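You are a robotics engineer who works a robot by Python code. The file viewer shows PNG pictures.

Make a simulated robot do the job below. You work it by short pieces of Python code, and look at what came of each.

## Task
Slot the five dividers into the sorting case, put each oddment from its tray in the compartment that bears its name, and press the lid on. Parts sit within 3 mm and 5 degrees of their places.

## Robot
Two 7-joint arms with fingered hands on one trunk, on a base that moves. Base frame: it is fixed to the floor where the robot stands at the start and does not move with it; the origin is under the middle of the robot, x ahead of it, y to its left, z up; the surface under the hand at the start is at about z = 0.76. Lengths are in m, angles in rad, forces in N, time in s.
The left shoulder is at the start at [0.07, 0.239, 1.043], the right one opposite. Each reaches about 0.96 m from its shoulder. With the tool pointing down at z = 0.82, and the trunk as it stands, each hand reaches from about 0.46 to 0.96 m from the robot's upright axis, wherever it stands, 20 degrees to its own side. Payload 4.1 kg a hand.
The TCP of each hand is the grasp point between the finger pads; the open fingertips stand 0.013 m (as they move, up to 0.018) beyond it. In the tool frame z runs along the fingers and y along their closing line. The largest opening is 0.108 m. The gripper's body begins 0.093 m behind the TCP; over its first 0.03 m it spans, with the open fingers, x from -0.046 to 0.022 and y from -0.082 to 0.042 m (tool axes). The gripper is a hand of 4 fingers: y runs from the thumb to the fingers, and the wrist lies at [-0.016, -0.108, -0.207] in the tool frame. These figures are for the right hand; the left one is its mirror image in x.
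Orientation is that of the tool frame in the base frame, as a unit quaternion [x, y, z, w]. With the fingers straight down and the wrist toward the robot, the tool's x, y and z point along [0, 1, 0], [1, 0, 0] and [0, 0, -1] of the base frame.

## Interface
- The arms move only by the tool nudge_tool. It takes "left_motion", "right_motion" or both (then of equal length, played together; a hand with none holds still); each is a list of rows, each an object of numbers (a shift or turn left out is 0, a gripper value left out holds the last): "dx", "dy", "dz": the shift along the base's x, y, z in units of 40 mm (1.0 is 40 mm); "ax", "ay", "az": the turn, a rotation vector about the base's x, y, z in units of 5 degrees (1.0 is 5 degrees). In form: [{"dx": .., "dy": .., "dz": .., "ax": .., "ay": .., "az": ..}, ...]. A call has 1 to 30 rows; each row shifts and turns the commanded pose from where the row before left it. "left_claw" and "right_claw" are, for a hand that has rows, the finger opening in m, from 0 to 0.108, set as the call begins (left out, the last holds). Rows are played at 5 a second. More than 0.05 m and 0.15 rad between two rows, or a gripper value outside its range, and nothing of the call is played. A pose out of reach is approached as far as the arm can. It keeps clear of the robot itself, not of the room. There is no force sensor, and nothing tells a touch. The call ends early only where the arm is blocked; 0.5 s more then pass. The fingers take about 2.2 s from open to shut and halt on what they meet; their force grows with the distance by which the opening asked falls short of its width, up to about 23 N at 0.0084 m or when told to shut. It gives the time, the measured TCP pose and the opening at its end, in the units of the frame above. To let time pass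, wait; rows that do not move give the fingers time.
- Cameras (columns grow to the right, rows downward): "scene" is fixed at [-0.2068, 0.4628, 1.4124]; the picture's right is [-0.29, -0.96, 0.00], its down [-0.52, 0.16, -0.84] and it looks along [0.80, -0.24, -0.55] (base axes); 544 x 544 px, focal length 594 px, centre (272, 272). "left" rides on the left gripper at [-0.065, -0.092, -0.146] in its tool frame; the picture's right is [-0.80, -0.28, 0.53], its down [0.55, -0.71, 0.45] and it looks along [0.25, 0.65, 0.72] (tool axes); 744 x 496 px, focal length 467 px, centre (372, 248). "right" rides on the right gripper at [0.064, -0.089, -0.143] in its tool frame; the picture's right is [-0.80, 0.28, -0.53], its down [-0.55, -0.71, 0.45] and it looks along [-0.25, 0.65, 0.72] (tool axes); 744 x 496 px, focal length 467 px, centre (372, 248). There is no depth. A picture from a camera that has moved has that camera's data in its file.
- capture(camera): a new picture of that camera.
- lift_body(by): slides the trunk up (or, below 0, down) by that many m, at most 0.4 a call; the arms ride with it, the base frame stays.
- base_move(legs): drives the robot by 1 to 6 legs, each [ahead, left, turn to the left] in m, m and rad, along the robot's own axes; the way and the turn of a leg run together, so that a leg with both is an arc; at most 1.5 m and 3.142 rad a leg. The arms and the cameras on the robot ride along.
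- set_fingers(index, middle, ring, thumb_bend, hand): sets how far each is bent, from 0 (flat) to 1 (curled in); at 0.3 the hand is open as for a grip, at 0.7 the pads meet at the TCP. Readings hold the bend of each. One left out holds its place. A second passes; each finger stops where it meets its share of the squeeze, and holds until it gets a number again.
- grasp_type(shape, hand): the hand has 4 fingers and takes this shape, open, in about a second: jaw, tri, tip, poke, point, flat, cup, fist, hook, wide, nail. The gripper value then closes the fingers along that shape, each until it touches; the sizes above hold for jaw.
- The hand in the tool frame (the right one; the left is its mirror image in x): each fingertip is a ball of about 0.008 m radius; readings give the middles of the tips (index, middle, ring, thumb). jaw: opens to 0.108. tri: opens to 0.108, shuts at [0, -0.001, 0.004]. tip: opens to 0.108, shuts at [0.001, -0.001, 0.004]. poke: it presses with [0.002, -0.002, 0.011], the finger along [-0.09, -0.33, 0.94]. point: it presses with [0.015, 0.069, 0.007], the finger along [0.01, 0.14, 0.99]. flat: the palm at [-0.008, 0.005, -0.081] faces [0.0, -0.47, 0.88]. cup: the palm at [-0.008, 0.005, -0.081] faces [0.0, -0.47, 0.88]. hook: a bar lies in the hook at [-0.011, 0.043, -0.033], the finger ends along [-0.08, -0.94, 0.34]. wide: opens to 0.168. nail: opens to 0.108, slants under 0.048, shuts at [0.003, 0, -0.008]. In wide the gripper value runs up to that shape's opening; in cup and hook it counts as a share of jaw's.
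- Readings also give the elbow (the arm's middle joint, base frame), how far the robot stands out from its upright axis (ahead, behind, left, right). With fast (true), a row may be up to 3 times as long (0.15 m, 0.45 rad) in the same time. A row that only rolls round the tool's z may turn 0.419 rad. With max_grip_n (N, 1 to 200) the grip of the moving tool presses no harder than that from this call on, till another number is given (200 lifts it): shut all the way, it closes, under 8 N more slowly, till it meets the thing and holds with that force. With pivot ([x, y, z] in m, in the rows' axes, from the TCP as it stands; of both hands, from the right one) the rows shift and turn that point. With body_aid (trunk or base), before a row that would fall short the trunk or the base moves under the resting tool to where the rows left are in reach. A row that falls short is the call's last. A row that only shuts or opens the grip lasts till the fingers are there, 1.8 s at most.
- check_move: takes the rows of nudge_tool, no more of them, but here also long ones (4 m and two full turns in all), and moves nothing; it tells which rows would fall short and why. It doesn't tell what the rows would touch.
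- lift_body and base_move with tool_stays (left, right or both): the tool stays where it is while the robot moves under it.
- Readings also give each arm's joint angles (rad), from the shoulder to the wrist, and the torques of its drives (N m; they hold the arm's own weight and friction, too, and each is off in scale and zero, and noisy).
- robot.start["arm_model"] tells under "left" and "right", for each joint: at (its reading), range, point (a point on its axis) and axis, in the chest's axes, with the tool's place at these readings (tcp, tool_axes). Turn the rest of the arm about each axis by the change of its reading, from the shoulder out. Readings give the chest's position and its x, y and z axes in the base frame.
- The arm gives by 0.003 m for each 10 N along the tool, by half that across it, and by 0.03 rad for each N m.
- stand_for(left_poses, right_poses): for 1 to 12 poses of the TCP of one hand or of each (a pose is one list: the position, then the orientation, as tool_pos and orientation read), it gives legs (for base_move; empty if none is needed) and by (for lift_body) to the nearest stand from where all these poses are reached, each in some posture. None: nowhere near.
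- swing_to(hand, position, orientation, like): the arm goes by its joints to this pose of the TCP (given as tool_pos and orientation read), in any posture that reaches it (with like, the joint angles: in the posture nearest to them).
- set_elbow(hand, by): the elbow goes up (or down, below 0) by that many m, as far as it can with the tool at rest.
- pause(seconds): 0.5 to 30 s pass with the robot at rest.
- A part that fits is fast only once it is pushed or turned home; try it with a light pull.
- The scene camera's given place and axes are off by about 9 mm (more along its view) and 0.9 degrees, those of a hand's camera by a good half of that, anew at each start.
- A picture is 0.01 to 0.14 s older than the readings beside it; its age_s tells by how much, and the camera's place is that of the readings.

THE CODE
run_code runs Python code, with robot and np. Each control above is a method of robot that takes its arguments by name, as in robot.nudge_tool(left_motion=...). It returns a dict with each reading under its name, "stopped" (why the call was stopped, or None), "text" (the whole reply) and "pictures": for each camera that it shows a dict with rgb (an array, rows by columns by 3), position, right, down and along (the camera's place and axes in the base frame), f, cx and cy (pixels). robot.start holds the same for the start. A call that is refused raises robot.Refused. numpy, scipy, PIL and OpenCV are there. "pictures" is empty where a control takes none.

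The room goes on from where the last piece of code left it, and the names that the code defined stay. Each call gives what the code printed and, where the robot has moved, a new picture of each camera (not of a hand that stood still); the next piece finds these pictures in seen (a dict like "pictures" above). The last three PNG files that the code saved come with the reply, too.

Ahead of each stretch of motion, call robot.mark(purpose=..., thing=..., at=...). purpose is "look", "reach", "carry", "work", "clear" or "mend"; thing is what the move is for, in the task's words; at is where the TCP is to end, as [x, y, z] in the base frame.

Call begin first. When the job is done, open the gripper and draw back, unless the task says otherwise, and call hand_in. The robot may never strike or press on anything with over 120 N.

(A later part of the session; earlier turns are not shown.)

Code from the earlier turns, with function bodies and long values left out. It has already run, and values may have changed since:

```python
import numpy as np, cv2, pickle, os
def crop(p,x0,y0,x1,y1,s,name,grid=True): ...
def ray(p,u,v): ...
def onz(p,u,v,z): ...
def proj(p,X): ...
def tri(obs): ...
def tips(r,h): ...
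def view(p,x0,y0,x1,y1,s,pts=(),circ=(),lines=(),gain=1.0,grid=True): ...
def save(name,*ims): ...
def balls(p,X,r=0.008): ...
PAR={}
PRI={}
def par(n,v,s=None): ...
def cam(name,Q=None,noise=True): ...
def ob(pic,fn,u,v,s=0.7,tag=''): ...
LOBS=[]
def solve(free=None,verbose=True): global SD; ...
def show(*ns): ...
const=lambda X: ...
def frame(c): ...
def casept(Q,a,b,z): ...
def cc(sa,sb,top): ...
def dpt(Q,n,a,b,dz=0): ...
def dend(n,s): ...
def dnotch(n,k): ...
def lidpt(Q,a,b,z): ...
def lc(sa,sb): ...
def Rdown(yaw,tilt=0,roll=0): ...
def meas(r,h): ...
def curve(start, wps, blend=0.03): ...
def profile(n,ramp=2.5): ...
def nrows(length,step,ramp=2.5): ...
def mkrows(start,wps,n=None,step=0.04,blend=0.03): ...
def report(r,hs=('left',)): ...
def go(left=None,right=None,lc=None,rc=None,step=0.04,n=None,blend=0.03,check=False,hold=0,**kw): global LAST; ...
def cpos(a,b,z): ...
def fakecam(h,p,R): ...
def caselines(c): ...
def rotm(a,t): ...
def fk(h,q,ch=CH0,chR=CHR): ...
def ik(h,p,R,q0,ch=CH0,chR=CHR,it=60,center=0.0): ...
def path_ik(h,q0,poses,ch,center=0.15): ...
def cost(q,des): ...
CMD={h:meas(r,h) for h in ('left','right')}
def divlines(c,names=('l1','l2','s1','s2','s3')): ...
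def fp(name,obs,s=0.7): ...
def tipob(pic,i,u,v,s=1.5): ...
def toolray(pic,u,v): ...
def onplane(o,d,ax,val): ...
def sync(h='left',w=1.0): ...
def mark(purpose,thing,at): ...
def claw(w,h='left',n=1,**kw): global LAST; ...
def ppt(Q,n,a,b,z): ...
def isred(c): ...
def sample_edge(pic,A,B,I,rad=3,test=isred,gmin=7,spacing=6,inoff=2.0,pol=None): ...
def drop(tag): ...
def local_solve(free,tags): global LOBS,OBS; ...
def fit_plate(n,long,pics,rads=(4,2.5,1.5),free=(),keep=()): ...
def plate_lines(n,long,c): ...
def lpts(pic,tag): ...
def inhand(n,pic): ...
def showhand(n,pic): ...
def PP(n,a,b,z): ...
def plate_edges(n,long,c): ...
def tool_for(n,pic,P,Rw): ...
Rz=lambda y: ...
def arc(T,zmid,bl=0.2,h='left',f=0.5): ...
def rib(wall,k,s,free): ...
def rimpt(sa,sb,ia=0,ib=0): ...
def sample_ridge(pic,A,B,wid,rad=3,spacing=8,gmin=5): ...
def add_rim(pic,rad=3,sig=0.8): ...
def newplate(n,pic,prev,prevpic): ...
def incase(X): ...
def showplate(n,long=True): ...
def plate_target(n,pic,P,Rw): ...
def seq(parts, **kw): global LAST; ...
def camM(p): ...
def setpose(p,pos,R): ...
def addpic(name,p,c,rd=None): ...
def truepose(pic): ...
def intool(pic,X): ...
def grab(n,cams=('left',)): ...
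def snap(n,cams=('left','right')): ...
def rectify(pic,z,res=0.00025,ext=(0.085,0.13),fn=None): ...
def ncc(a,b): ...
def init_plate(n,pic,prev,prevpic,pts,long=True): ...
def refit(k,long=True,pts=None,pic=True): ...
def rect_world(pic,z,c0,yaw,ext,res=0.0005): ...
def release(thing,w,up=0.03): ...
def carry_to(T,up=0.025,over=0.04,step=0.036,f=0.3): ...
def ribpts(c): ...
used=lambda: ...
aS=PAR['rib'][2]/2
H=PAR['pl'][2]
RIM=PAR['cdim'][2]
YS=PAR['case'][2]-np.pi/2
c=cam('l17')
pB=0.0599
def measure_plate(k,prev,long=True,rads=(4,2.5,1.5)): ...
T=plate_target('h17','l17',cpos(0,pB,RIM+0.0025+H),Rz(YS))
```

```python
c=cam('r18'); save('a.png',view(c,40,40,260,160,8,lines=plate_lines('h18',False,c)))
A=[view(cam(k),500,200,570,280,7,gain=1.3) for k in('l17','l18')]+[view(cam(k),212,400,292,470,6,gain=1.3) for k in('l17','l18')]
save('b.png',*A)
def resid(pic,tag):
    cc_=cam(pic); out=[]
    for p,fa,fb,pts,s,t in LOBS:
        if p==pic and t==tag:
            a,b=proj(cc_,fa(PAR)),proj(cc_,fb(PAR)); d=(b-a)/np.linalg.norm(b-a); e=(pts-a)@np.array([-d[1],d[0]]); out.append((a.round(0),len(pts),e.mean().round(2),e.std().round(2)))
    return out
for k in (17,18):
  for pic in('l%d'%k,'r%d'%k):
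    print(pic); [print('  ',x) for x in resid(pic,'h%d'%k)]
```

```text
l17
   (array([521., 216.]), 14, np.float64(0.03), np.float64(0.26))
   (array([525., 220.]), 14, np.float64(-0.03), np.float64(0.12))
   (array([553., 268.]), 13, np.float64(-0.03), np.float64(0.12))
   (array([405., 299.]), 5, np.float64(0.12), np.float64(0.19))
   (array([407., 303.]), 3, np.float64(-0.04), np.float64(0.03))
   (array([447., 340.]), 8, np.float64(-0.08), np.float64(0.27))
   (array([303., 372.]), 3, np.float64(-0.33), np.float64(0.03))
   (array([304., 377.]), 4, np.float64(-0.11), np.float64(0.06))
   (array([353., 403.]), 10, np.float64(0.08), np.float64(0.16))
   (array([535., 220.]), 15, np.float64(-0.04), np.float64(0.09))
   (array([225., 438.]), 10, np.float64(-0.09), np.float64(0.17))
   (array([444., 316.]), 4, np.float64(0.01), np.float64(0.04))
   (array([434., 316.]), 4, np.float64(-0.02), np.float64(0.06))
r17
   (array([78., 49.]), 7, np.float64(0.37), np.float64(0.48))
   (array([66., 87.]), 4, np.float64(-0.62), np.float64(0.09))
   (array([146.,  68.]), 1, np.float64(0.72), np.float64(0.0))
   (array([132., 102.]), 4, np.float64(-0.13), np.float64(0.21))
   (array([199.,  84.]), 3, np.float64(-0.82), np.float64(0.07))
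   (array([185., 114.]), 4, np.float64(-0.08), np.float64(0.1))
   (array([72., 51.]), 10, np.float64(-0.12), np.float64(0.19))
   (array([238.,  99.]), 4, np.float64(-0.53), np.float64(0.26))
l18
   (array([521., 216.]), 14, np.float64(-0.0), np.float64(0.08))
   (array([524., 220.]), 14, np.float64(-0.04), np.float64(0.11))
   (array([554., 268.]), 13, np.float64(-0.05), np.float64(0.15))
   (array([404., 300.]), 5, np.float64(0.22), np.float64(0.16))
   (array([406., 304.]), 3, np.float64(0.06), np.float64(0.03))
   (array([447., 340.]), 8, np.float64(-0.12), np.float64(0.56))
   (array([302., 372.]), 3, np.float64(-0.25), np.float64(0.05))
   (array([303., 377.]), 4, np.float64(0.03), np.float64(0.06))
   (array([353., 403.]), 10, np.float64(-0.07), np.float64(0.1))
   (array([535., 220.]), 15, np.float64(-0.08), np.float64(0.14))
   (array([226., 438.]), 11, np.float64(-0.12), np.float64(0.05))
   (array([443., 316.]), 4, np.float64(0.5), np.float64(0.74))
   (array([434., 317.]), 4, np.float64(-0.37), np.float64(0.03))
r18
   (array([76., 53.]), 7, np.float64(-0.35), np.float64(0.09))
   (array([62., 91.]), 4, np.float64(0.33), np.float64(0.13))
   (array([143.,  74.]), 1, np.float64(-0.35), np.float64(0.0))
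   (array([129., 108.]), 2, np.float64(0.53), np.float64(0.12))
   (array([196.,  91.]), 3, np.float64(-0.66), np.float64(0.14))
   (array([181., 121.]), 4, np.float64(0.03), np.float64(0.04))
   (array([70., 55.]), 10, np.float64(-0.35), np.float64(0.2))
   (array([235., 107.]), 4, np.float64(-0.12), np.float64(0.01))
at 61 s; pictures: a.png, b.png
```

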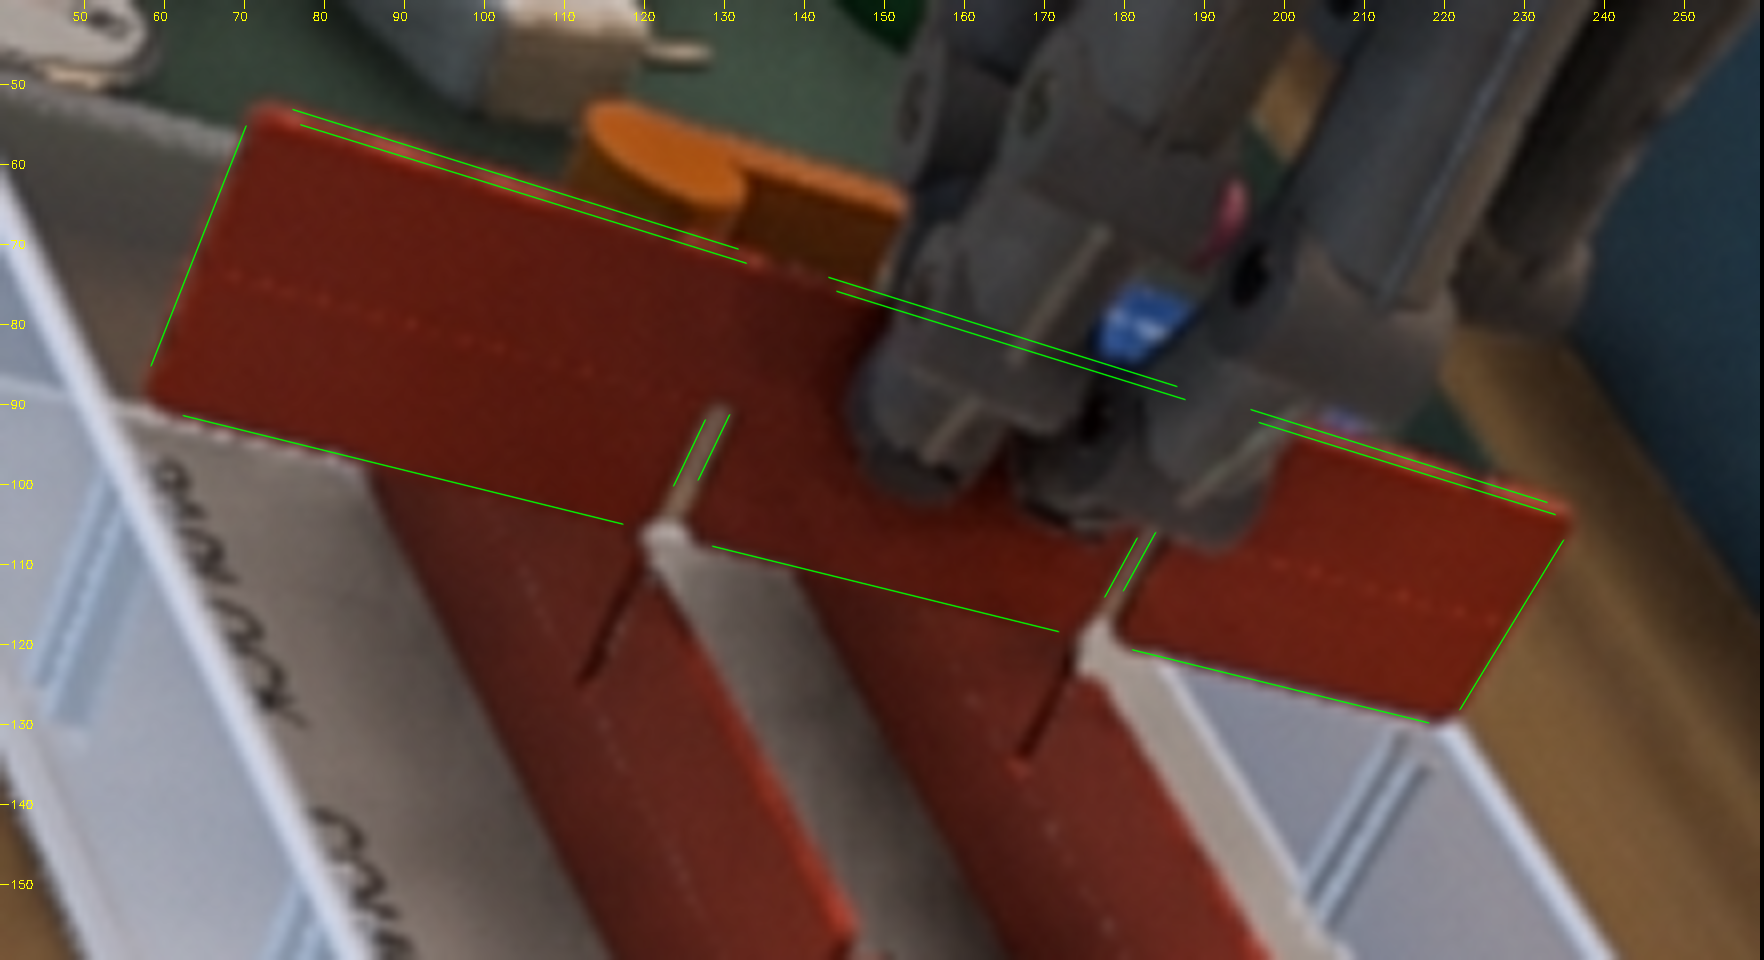

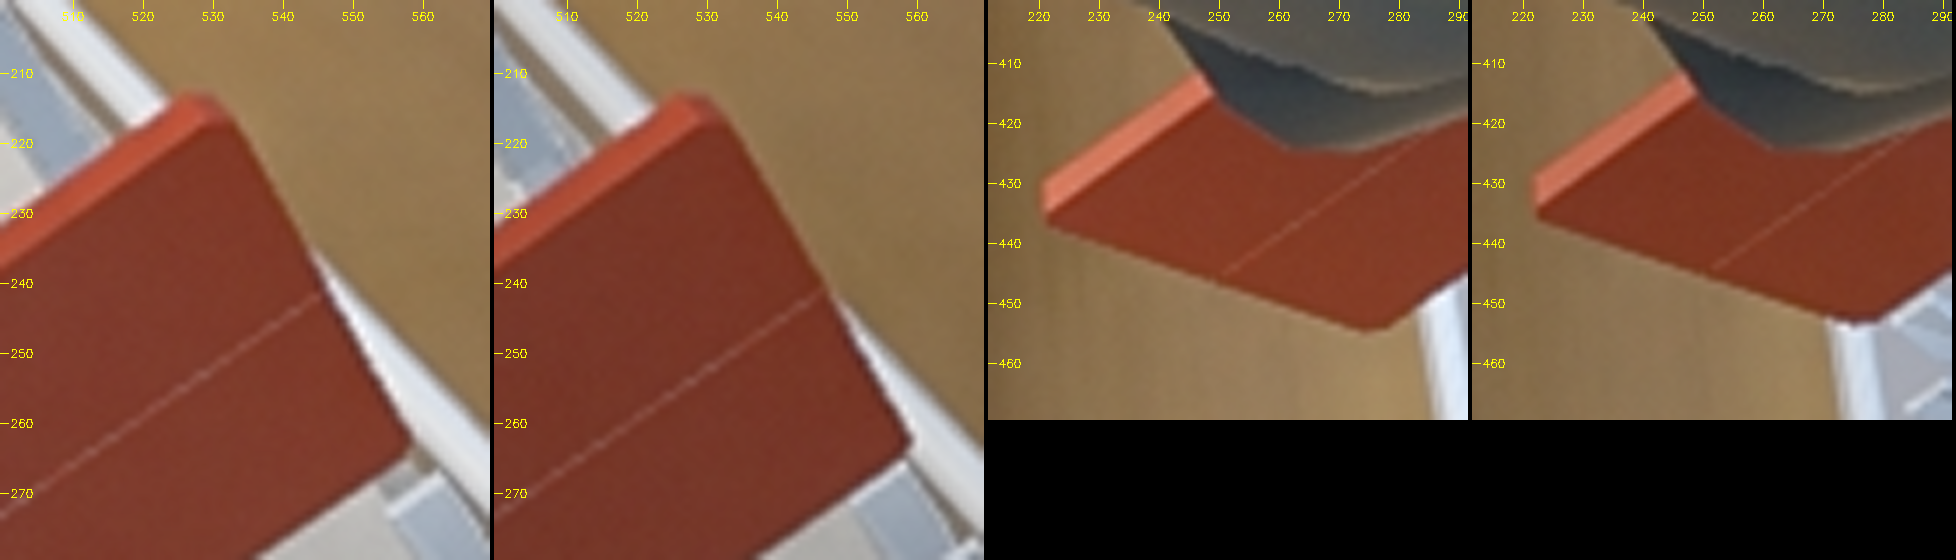

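```python
T=plate_target('h18','l18',cpos(0,pB,RIM+0.002+H),Rz(YS))
r=seq([([T],2),([(T[0]-[0,0,0.011],None)],4)])
measure_plate(19,18,False)
```

```text
left t 62.4 pos [0.6282 0.124  0.8194] err mm [-0.1  0.4 -0.6] rot err mrad [-1.4 -1.9 -2.8] grip 0.0 stopped None
[20.52, 15.29, 12.25, 6.32, 0.01, 0.53, 0.61]
h19 in tool mm [-0.39 -0.06 -4.48] roll,pitch,yaw deg [0.82 5.19 3.98]
   +end bot [73.66 60.7  28.49]
   -end bot [-74.23  60.73  28.14]
   +end top [73.58 60.91 61.8 ]
   -end top [-74.31  60.95  61.45]
noise [-0.3232 -0.0121 -0.4877 -1.7424 -0.1308 -0.2228] [ 0.4184 -1.3832  0.2899  1.3633 -0.6206 -0.5629] 108
at 62 s; pictures: scene, left, a.png
```

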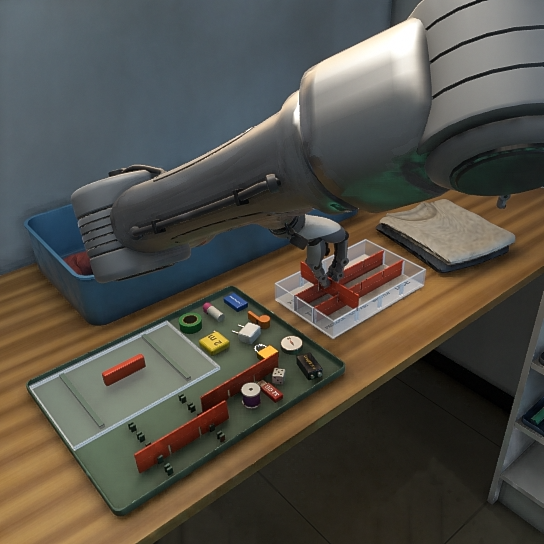

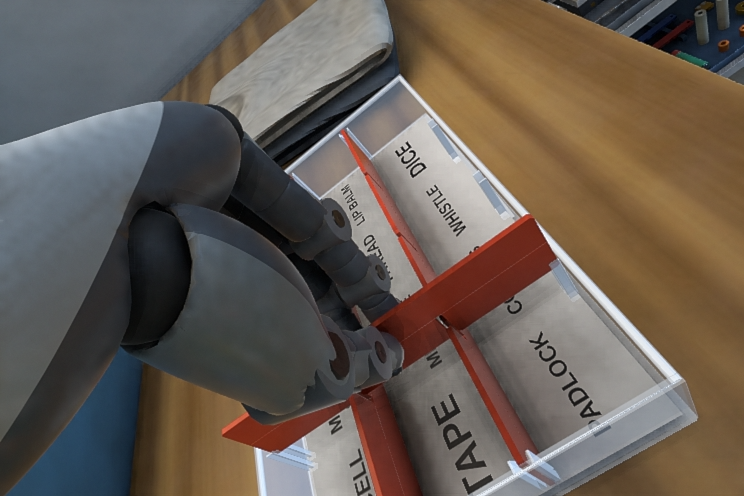

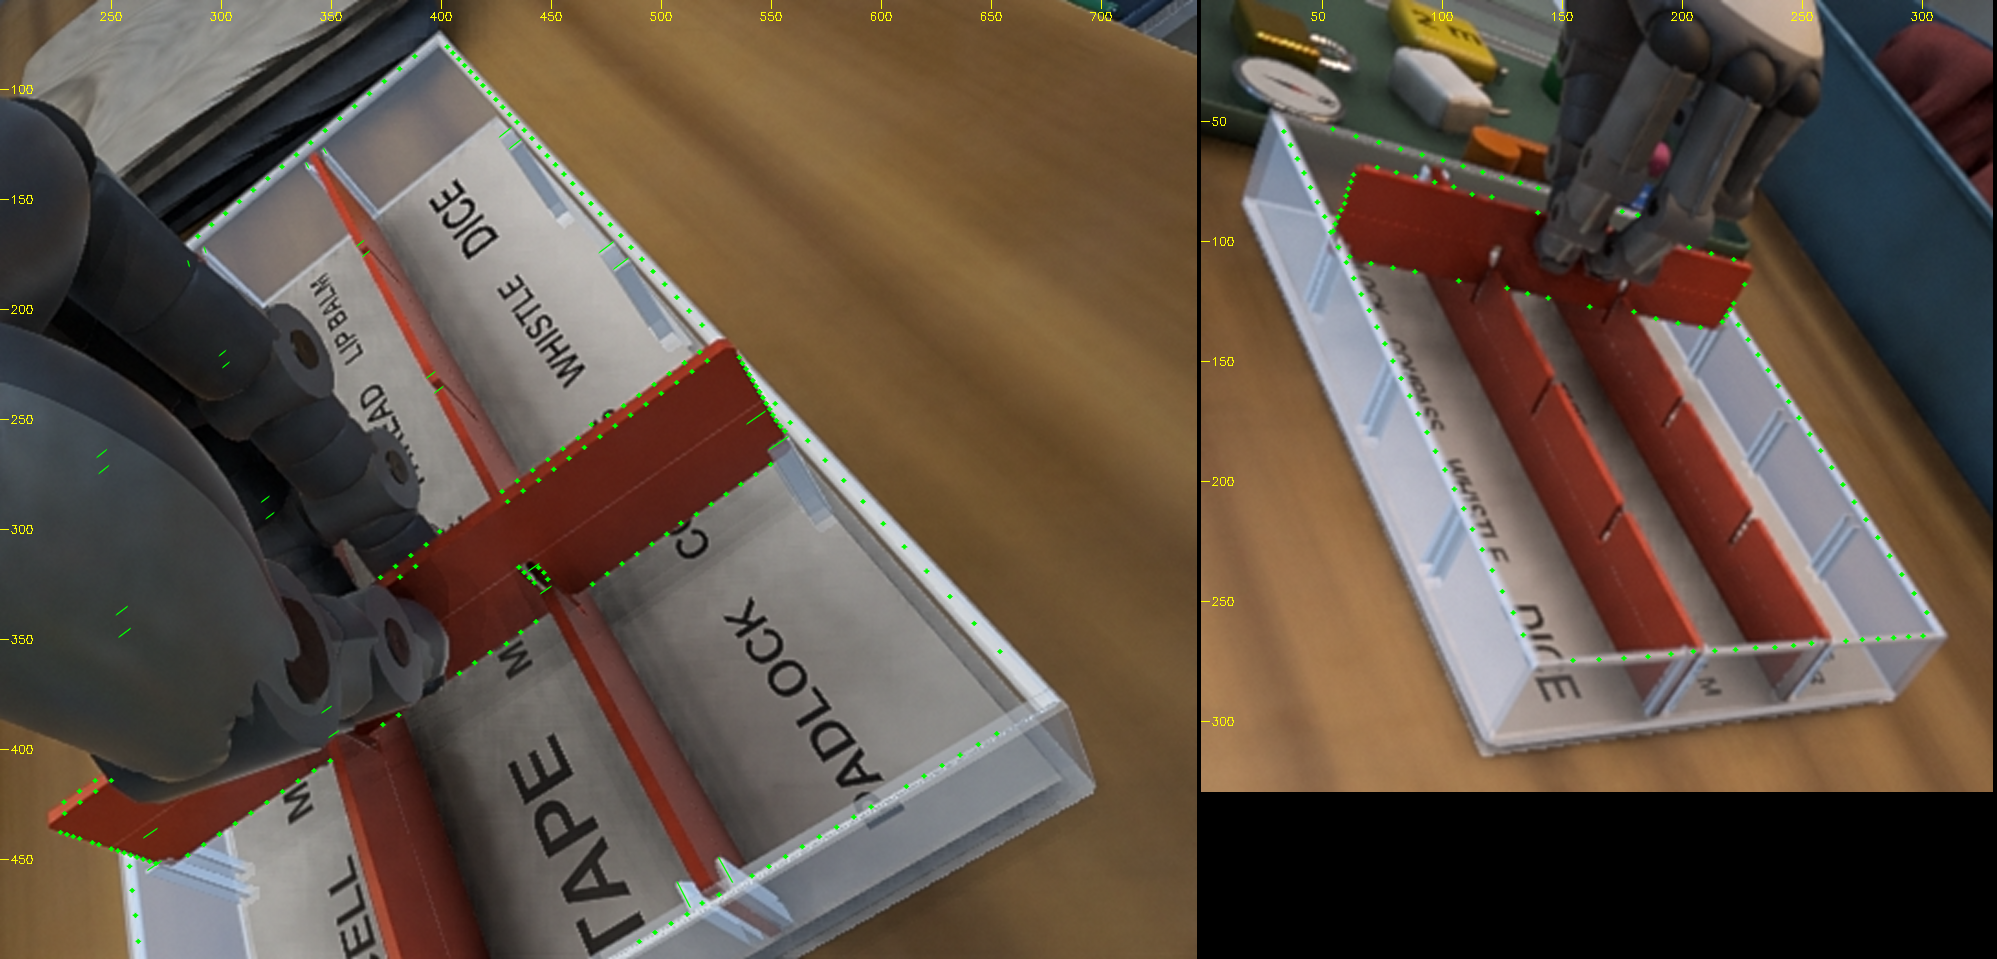

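```python
p,R=CMD['left']; e1,e2=frame(PAR['case'])
r=seq([([(p-[0,0,0.0275]-0.0007*e2+0.0002*e1,None)],7)])
measure_plate(20,19,False)
```

```text
left t 64.3 pos [0.6294 0.1239 0.7941] err mm [0.6 0.8 1.6] rot err mrad [-3.  -4.2 -2.7] grip 0.0007 stopped None
[20.15, 14.22, 10.7, 4.37, -0.17, 0.37, 0.42]
h20 in tool mm [-0.47 -0.01 -5.04] roll,pitch,yaw deg [0.33 6.48 3.75]
   +end bot [74.6  59.96  2.72]
   -end bot [-73.29  60.63   3.25]
   +end top [74.71 59.45 36.03]
   -end top [-73.17  60.12  36.56]
noise [-0.4916 -0.1527  0.3639 -3.3636  0.2144  0.388 ] [ 0.3155 -1.0538  0.3209  2.0892 -0.165   0.1939] 69
at 64 s; pictures: scene, left, a.png
```

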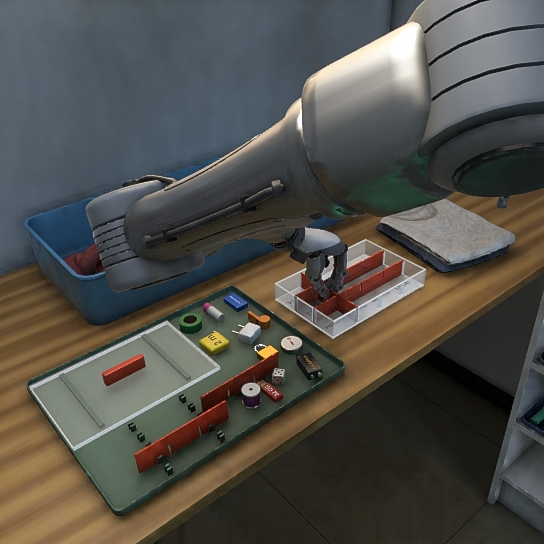

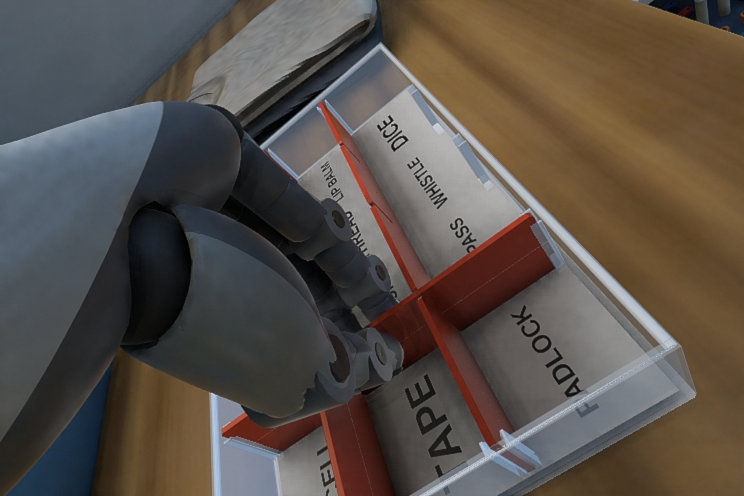

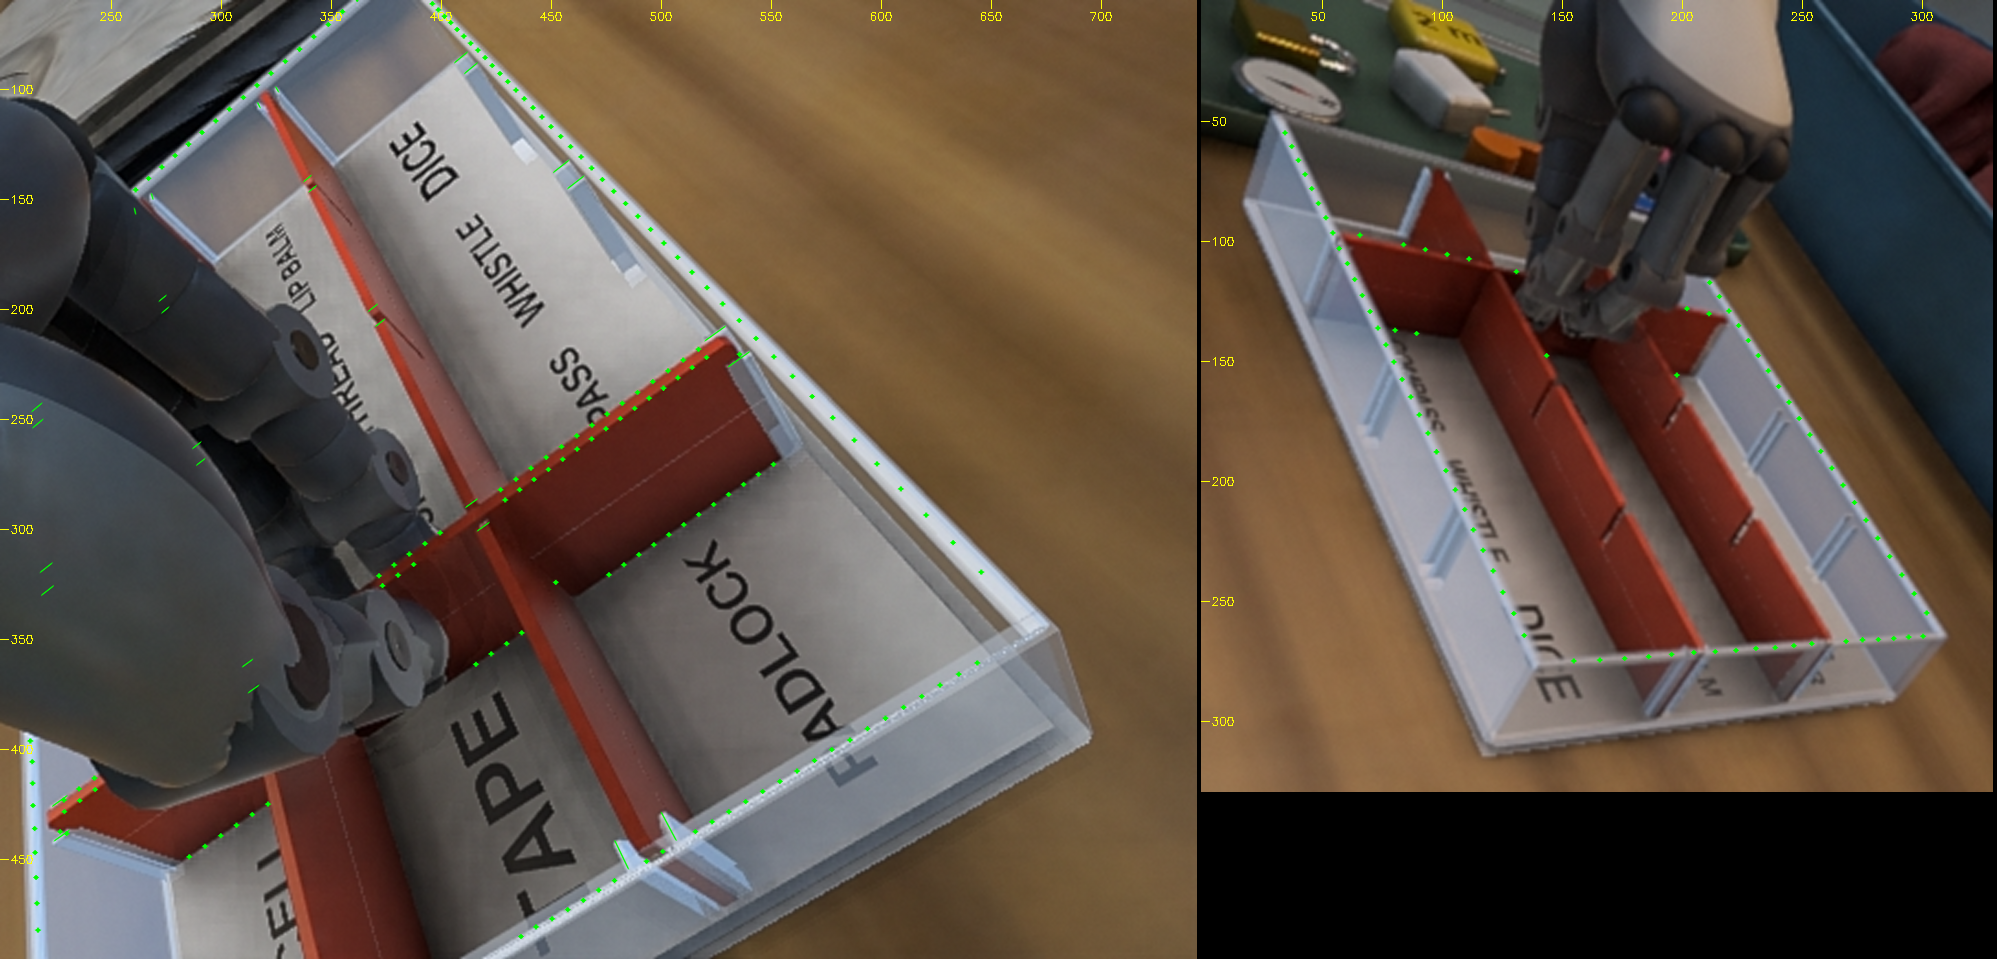

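```python
def travel(Th,up=0.075,over=0.053,step=0.04,lc=None,zbase=None):
    p,R=CMD['left']
    return go(left=[(np.r_[p[:2],max(p[2]+0.02,0.868)],None,0.04),(np.r_[Th[0][:2],max(Th[0][2]+0.02,0.868)],Th[1],0.05),Th],step=step,lc=lc)
release('first short divider',0.013)
G=dpt(PAR,'s2',0,0); RG=Rdown(PAR['s2'][2]-np.radians(2),-np.radians(2.5))
mark('reach','second short divider',G)
r=travel((G+[0,0,0.022],RG))
snap(21,('left',))
par('h21',np.r_[G,0,0,PAR['s2'][2]])
fit_plate('h21',False,['l21'],rads=(7,5,3,2,1.5)); showhand('h21','l21'); print(PAR['h21'],len(lpts('l21','h21')))
save('a.png',view(cam('l21'),230,190,620,496,3,pts=lpts('l21','h21')))
```

```text
left t 65.6 pos [0.6286 0.1242 0.8227] err mm [-0.2  1.1  0.2] rot err mrad [-1.1 -3.8 -2.7] grip 0.0142 stopped None
[22.0, 15.25, 13.16, 5.75, -0.06, 0.56, 0.5]
left t 70.3 pos [0.3807 0.4292 0.8195] err mm [-0.4 -1.5 -1. ] rot err mrad [ 4.2 -4.5 -2. ] grip 0.0147 stopped None
h21 in tool mm [ 1.26  2.26 21.5 ] roll,pitch,yaw deg [-0.28  8.32  2.35]
[ 0.3832  0.4316  0.7988 -0.0214  0.0954  0.4072] 88
at 70 s; pictures: scene, left, a.png
```

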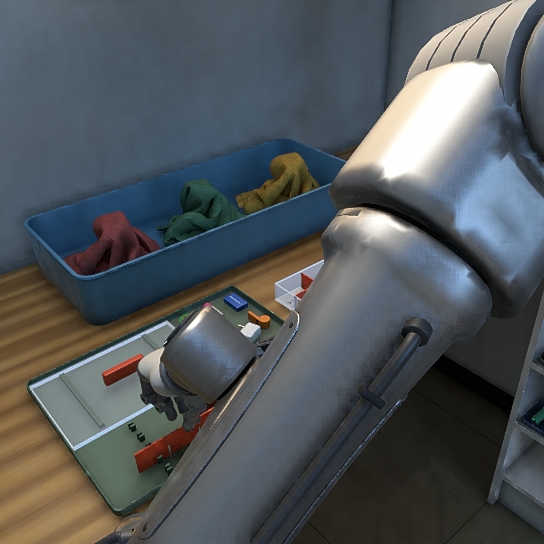

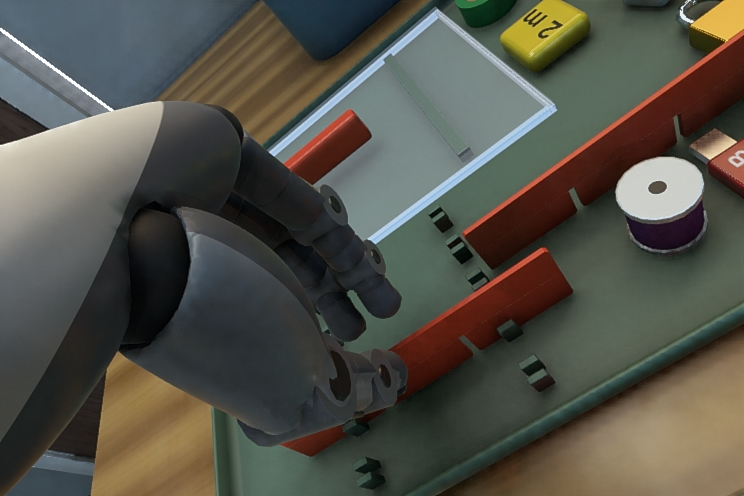

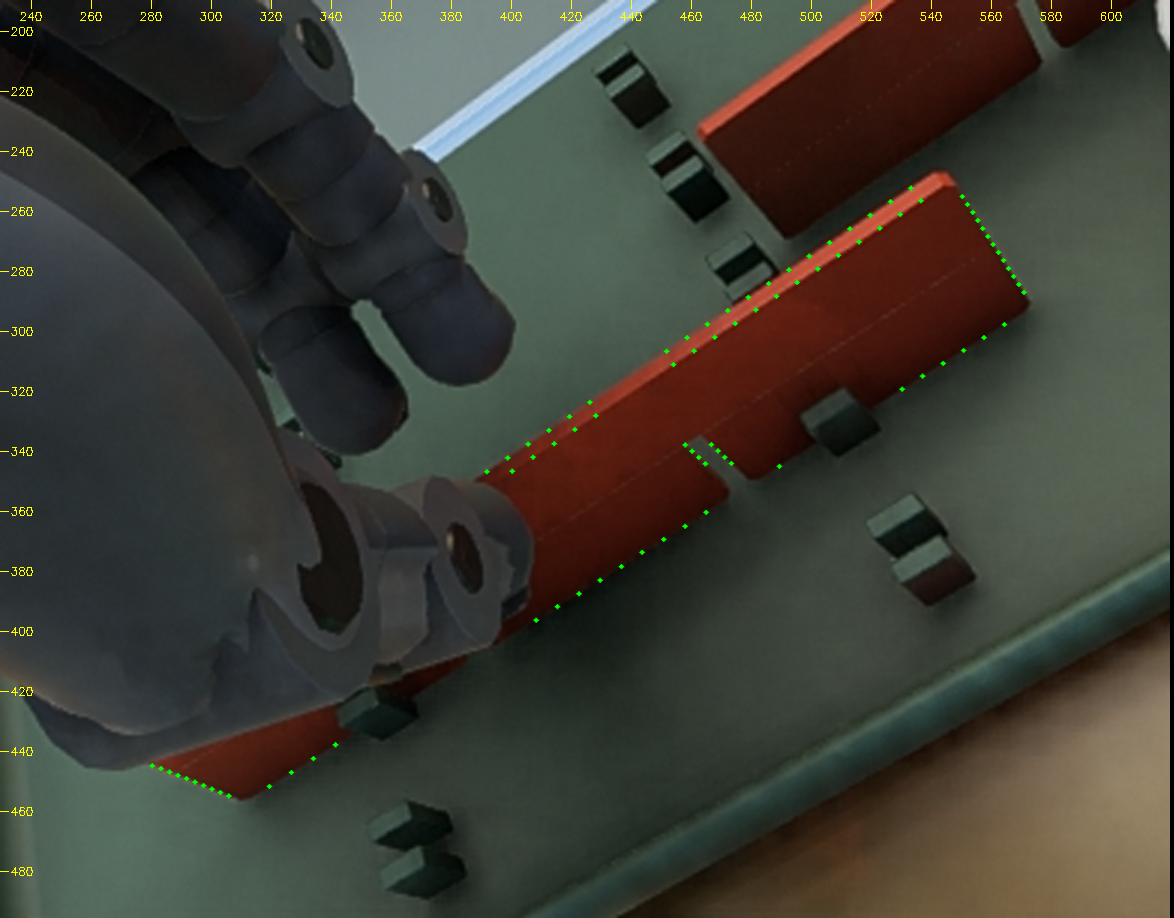

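```python
p,R=CMD['left']; e1,e2=frame(PAR['s2'])
r=seq([([(p+0.0007*e1+0.001*e2+[0,0,-0.0245],None)],5)])
r=claw(0.0)
mark('carry','second short divider',cpos(0,0,0.033))
r=go(left=[(CMD['left'][0]+[0,0,0.07],None)],step=0.022)
print(r['left_fingertips'])
snap(22,('left',))
newplate('h22','l22','h16','l16'); fit_plate('h22',False,['l22'],rads=(9,6,4,2.5,1.5)); showhand('h22','l22'); print(len(lpts('l22','h22')))
save('a.png',view(cam('l22'),200,180,600,496,3,pts=lpts('l22','h22')))
```

```text
left t 71.6 pos [0.3805 0.4318 0.7956] err mm [-0.9 -0.1 -0.4] rot err mrad [ 1.  -2.2 -4.8] grip 0.0147 stopped None
[-2.43, 17.97, 8.85, 8.96, -0.67, 0.39, 0.56]
left t 72.7 pos [0.3804 0.432  0.7956] err mm [-1.   0.1 -0.4] rot err mrad [ 3.7 -1.7  0.8] grip 0.0 stopped None
[[-0.01, 0.0068, 0.0043], [0.0105, 0.0064, 0.0044], [0.0272, -0.0071, -0.0621], [-0.001, -0.0083, 0.0031]]
left t 74.4 pos [0.3828 0.4332 0.8655] err mm [ 1.4  1.3 -0.5] rot err mrad [ 3.7 -1.7  0.8] grip 0.0 stopped None
[[-0.0096, 0.0056, 0.0037], [0.009, 0.006, 0.0047], [0.0286, -0.0052, -0.0706], [-0.001, -0.0083, 0.0031]]
h22 in tool mm [-0.2  -0.37 -2.96] roll,pitch,yaw deg [-0.17  3.56  2.66]
109
at 74 s; pictures: scene, left, a.png
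```

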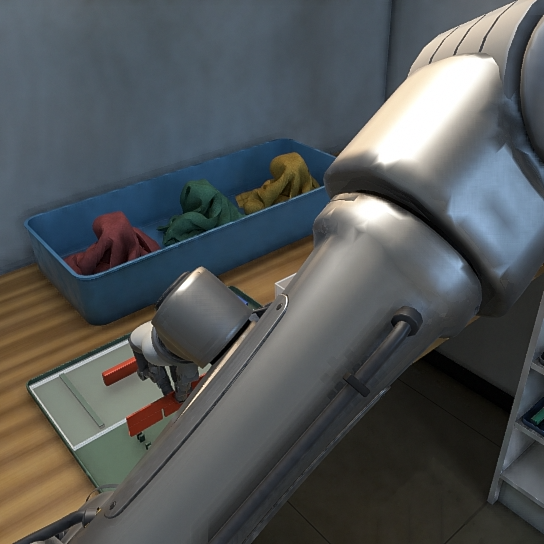

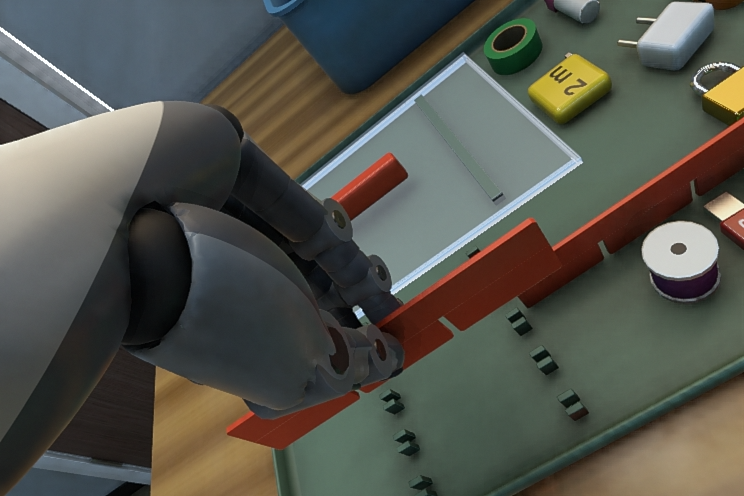

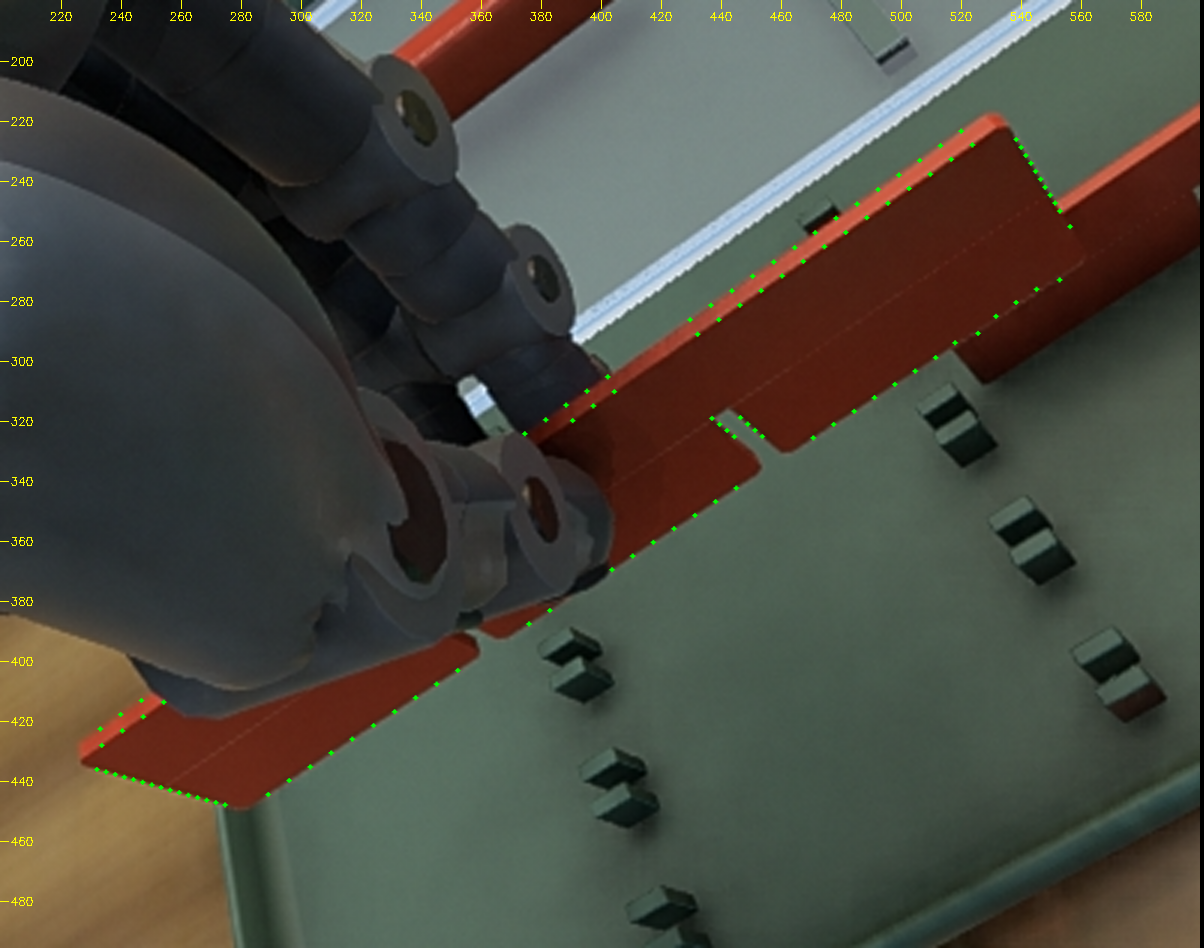

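```python
T=tool_for('h22','l22',cpos(0,0,RIM+0.006+H),Rz(YS))
r=carry_to(T,over=0.04)
print(r['left_fingertips'])
measure_plate(23,22,False,rads=(6,4,2.5,1.5))
```

```text
left t 79.3 pos [0.6518 0.0698 0.8381] err mm [-0.1  1.7  1. ] rot err mrad [-0.9 -4.9  2.5] grip 0.0 stopped None
[[-0.0096, 0.0056, 0.0037], [0.0096, 0.0064, 0.0042], [0.0286, -0.0052, -0.0706], [-0.001, -0.0083, 0.0031]]
h23 in tool mm [-0.12 -0.54 -2.84] roll,pitch,yaw deg [-0.22  3.96  2.44]
   +end bot [75.6   1.74 44.59]
   -end bot [-72.28   2.02  43.96]
   +end top [75.46  1.6  77.9 ]
   -end top [-72.42   1.87  77.27]
noise [-0.3861  0.3978  0.1384 -1.0981 -1.3255 -0.1002] [-0.1147 -0.6065  0.0756  1.6558 -0.8342 -0.6709] 104
at 79 s; pictures: scene, left, a.png
```

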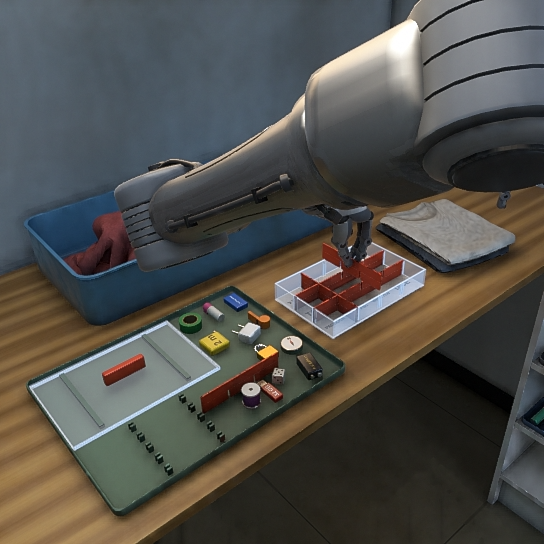

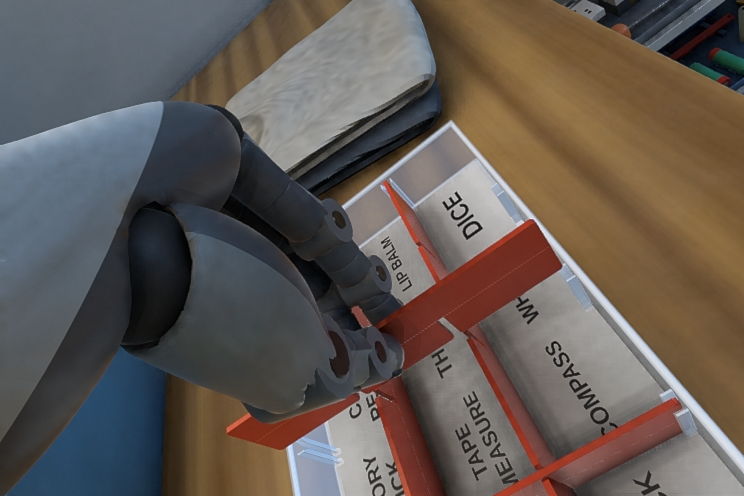

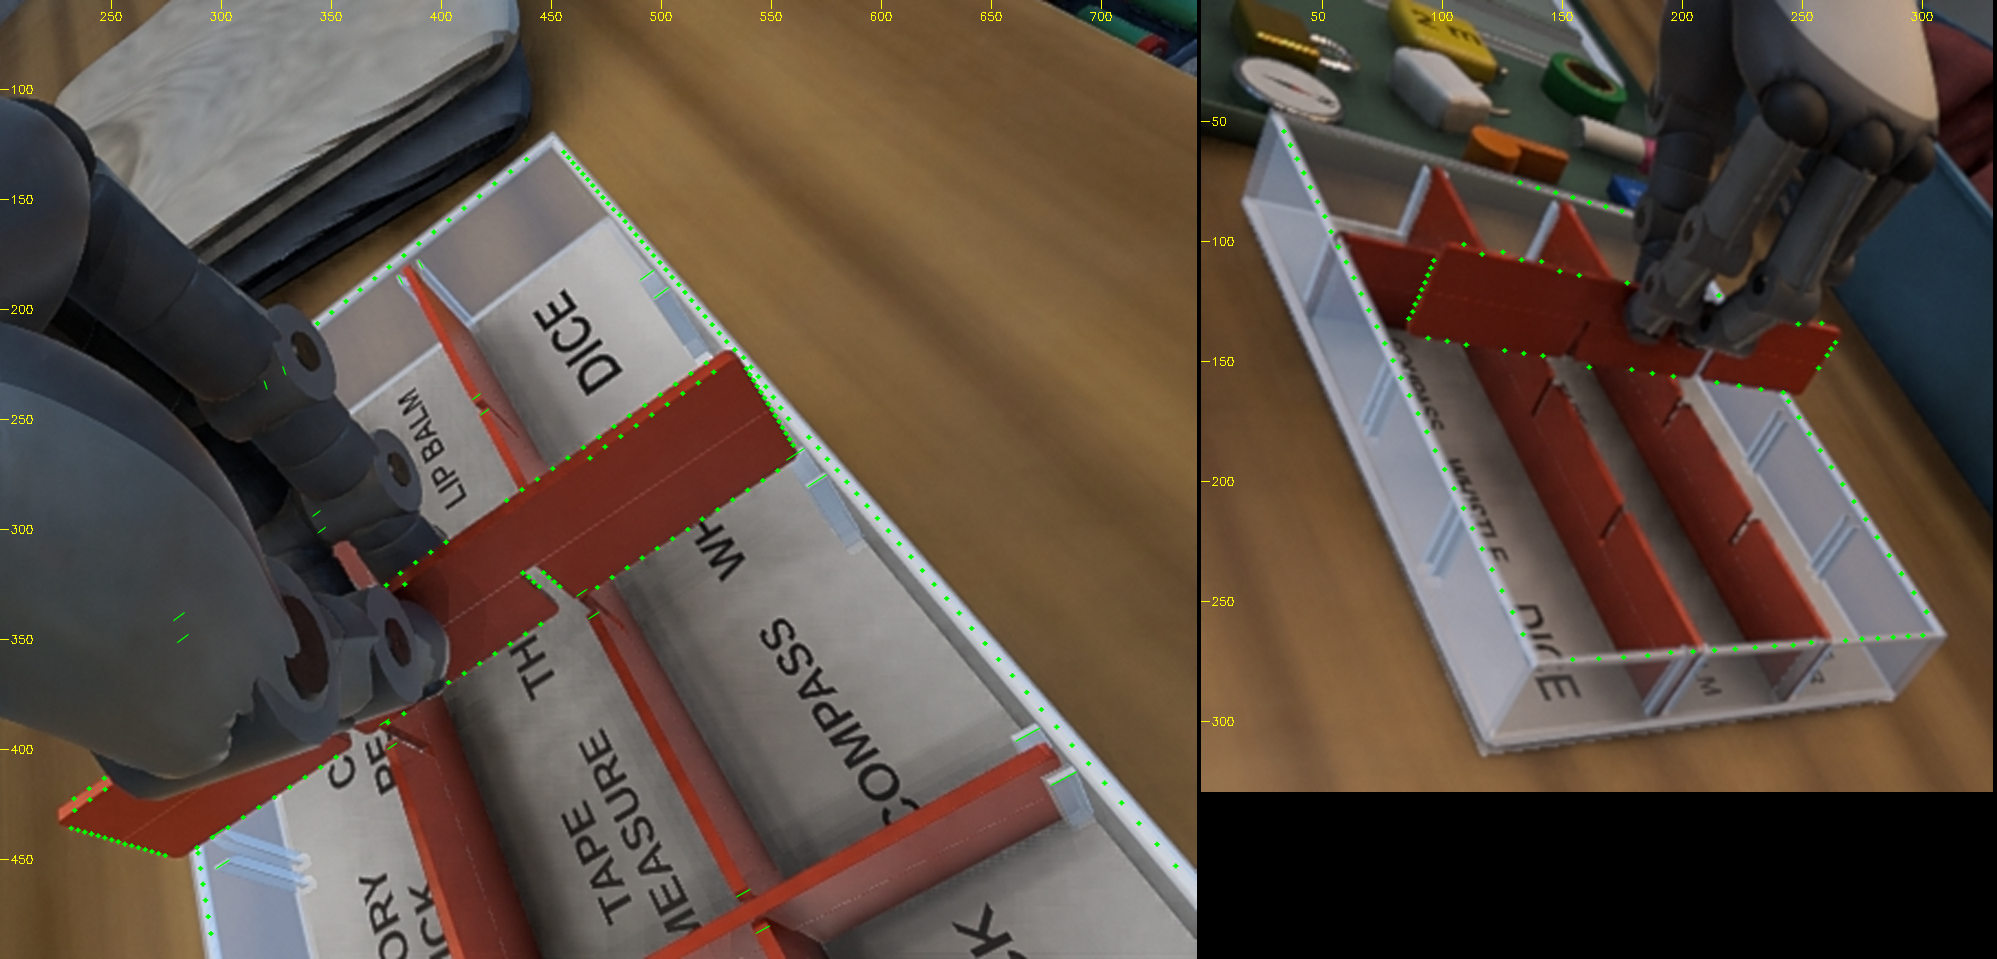

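```python
T=plate_target('h23','l23',cpos(0.0002,0.0002,RIM+0.003+H),Rz(YS))
r=seq([([T],2),([(T[0]-[0,0,0.0115],None)],4)])
measure_plate(24,23,False)
```

```text
left t 81.0 pos [0.6492 0.0679 0.8221] err mm [-2.1  1.7  0.1] rot err mrad [-4.  -2.8 -3.8] grip 0.0 stopped None
[22.08, 12.26, 11.88, 6.12, -0.14, 0.54, 0.45]
h24 in tool mm [ 0.92 -3.15 -6.88] roll,pitch,yaw deg [-7.36  2.52  0.33]
   +end bot [68.48 -1.11 23.21]
   -end bot [-78.08   5.5   41.88]
   +end top [72.72 -0.46 56.24]
   -end top [-73.84   6.15  74.91]
noise [-0.4076  0.2351  0.7336 -3.7606 -1.2791 -1.1411] [-0.2141 -0.6374  0.1382  1.8024 -0.9725 -0.5817] 59
at 81 s; pictures: scene, left, a.png
```

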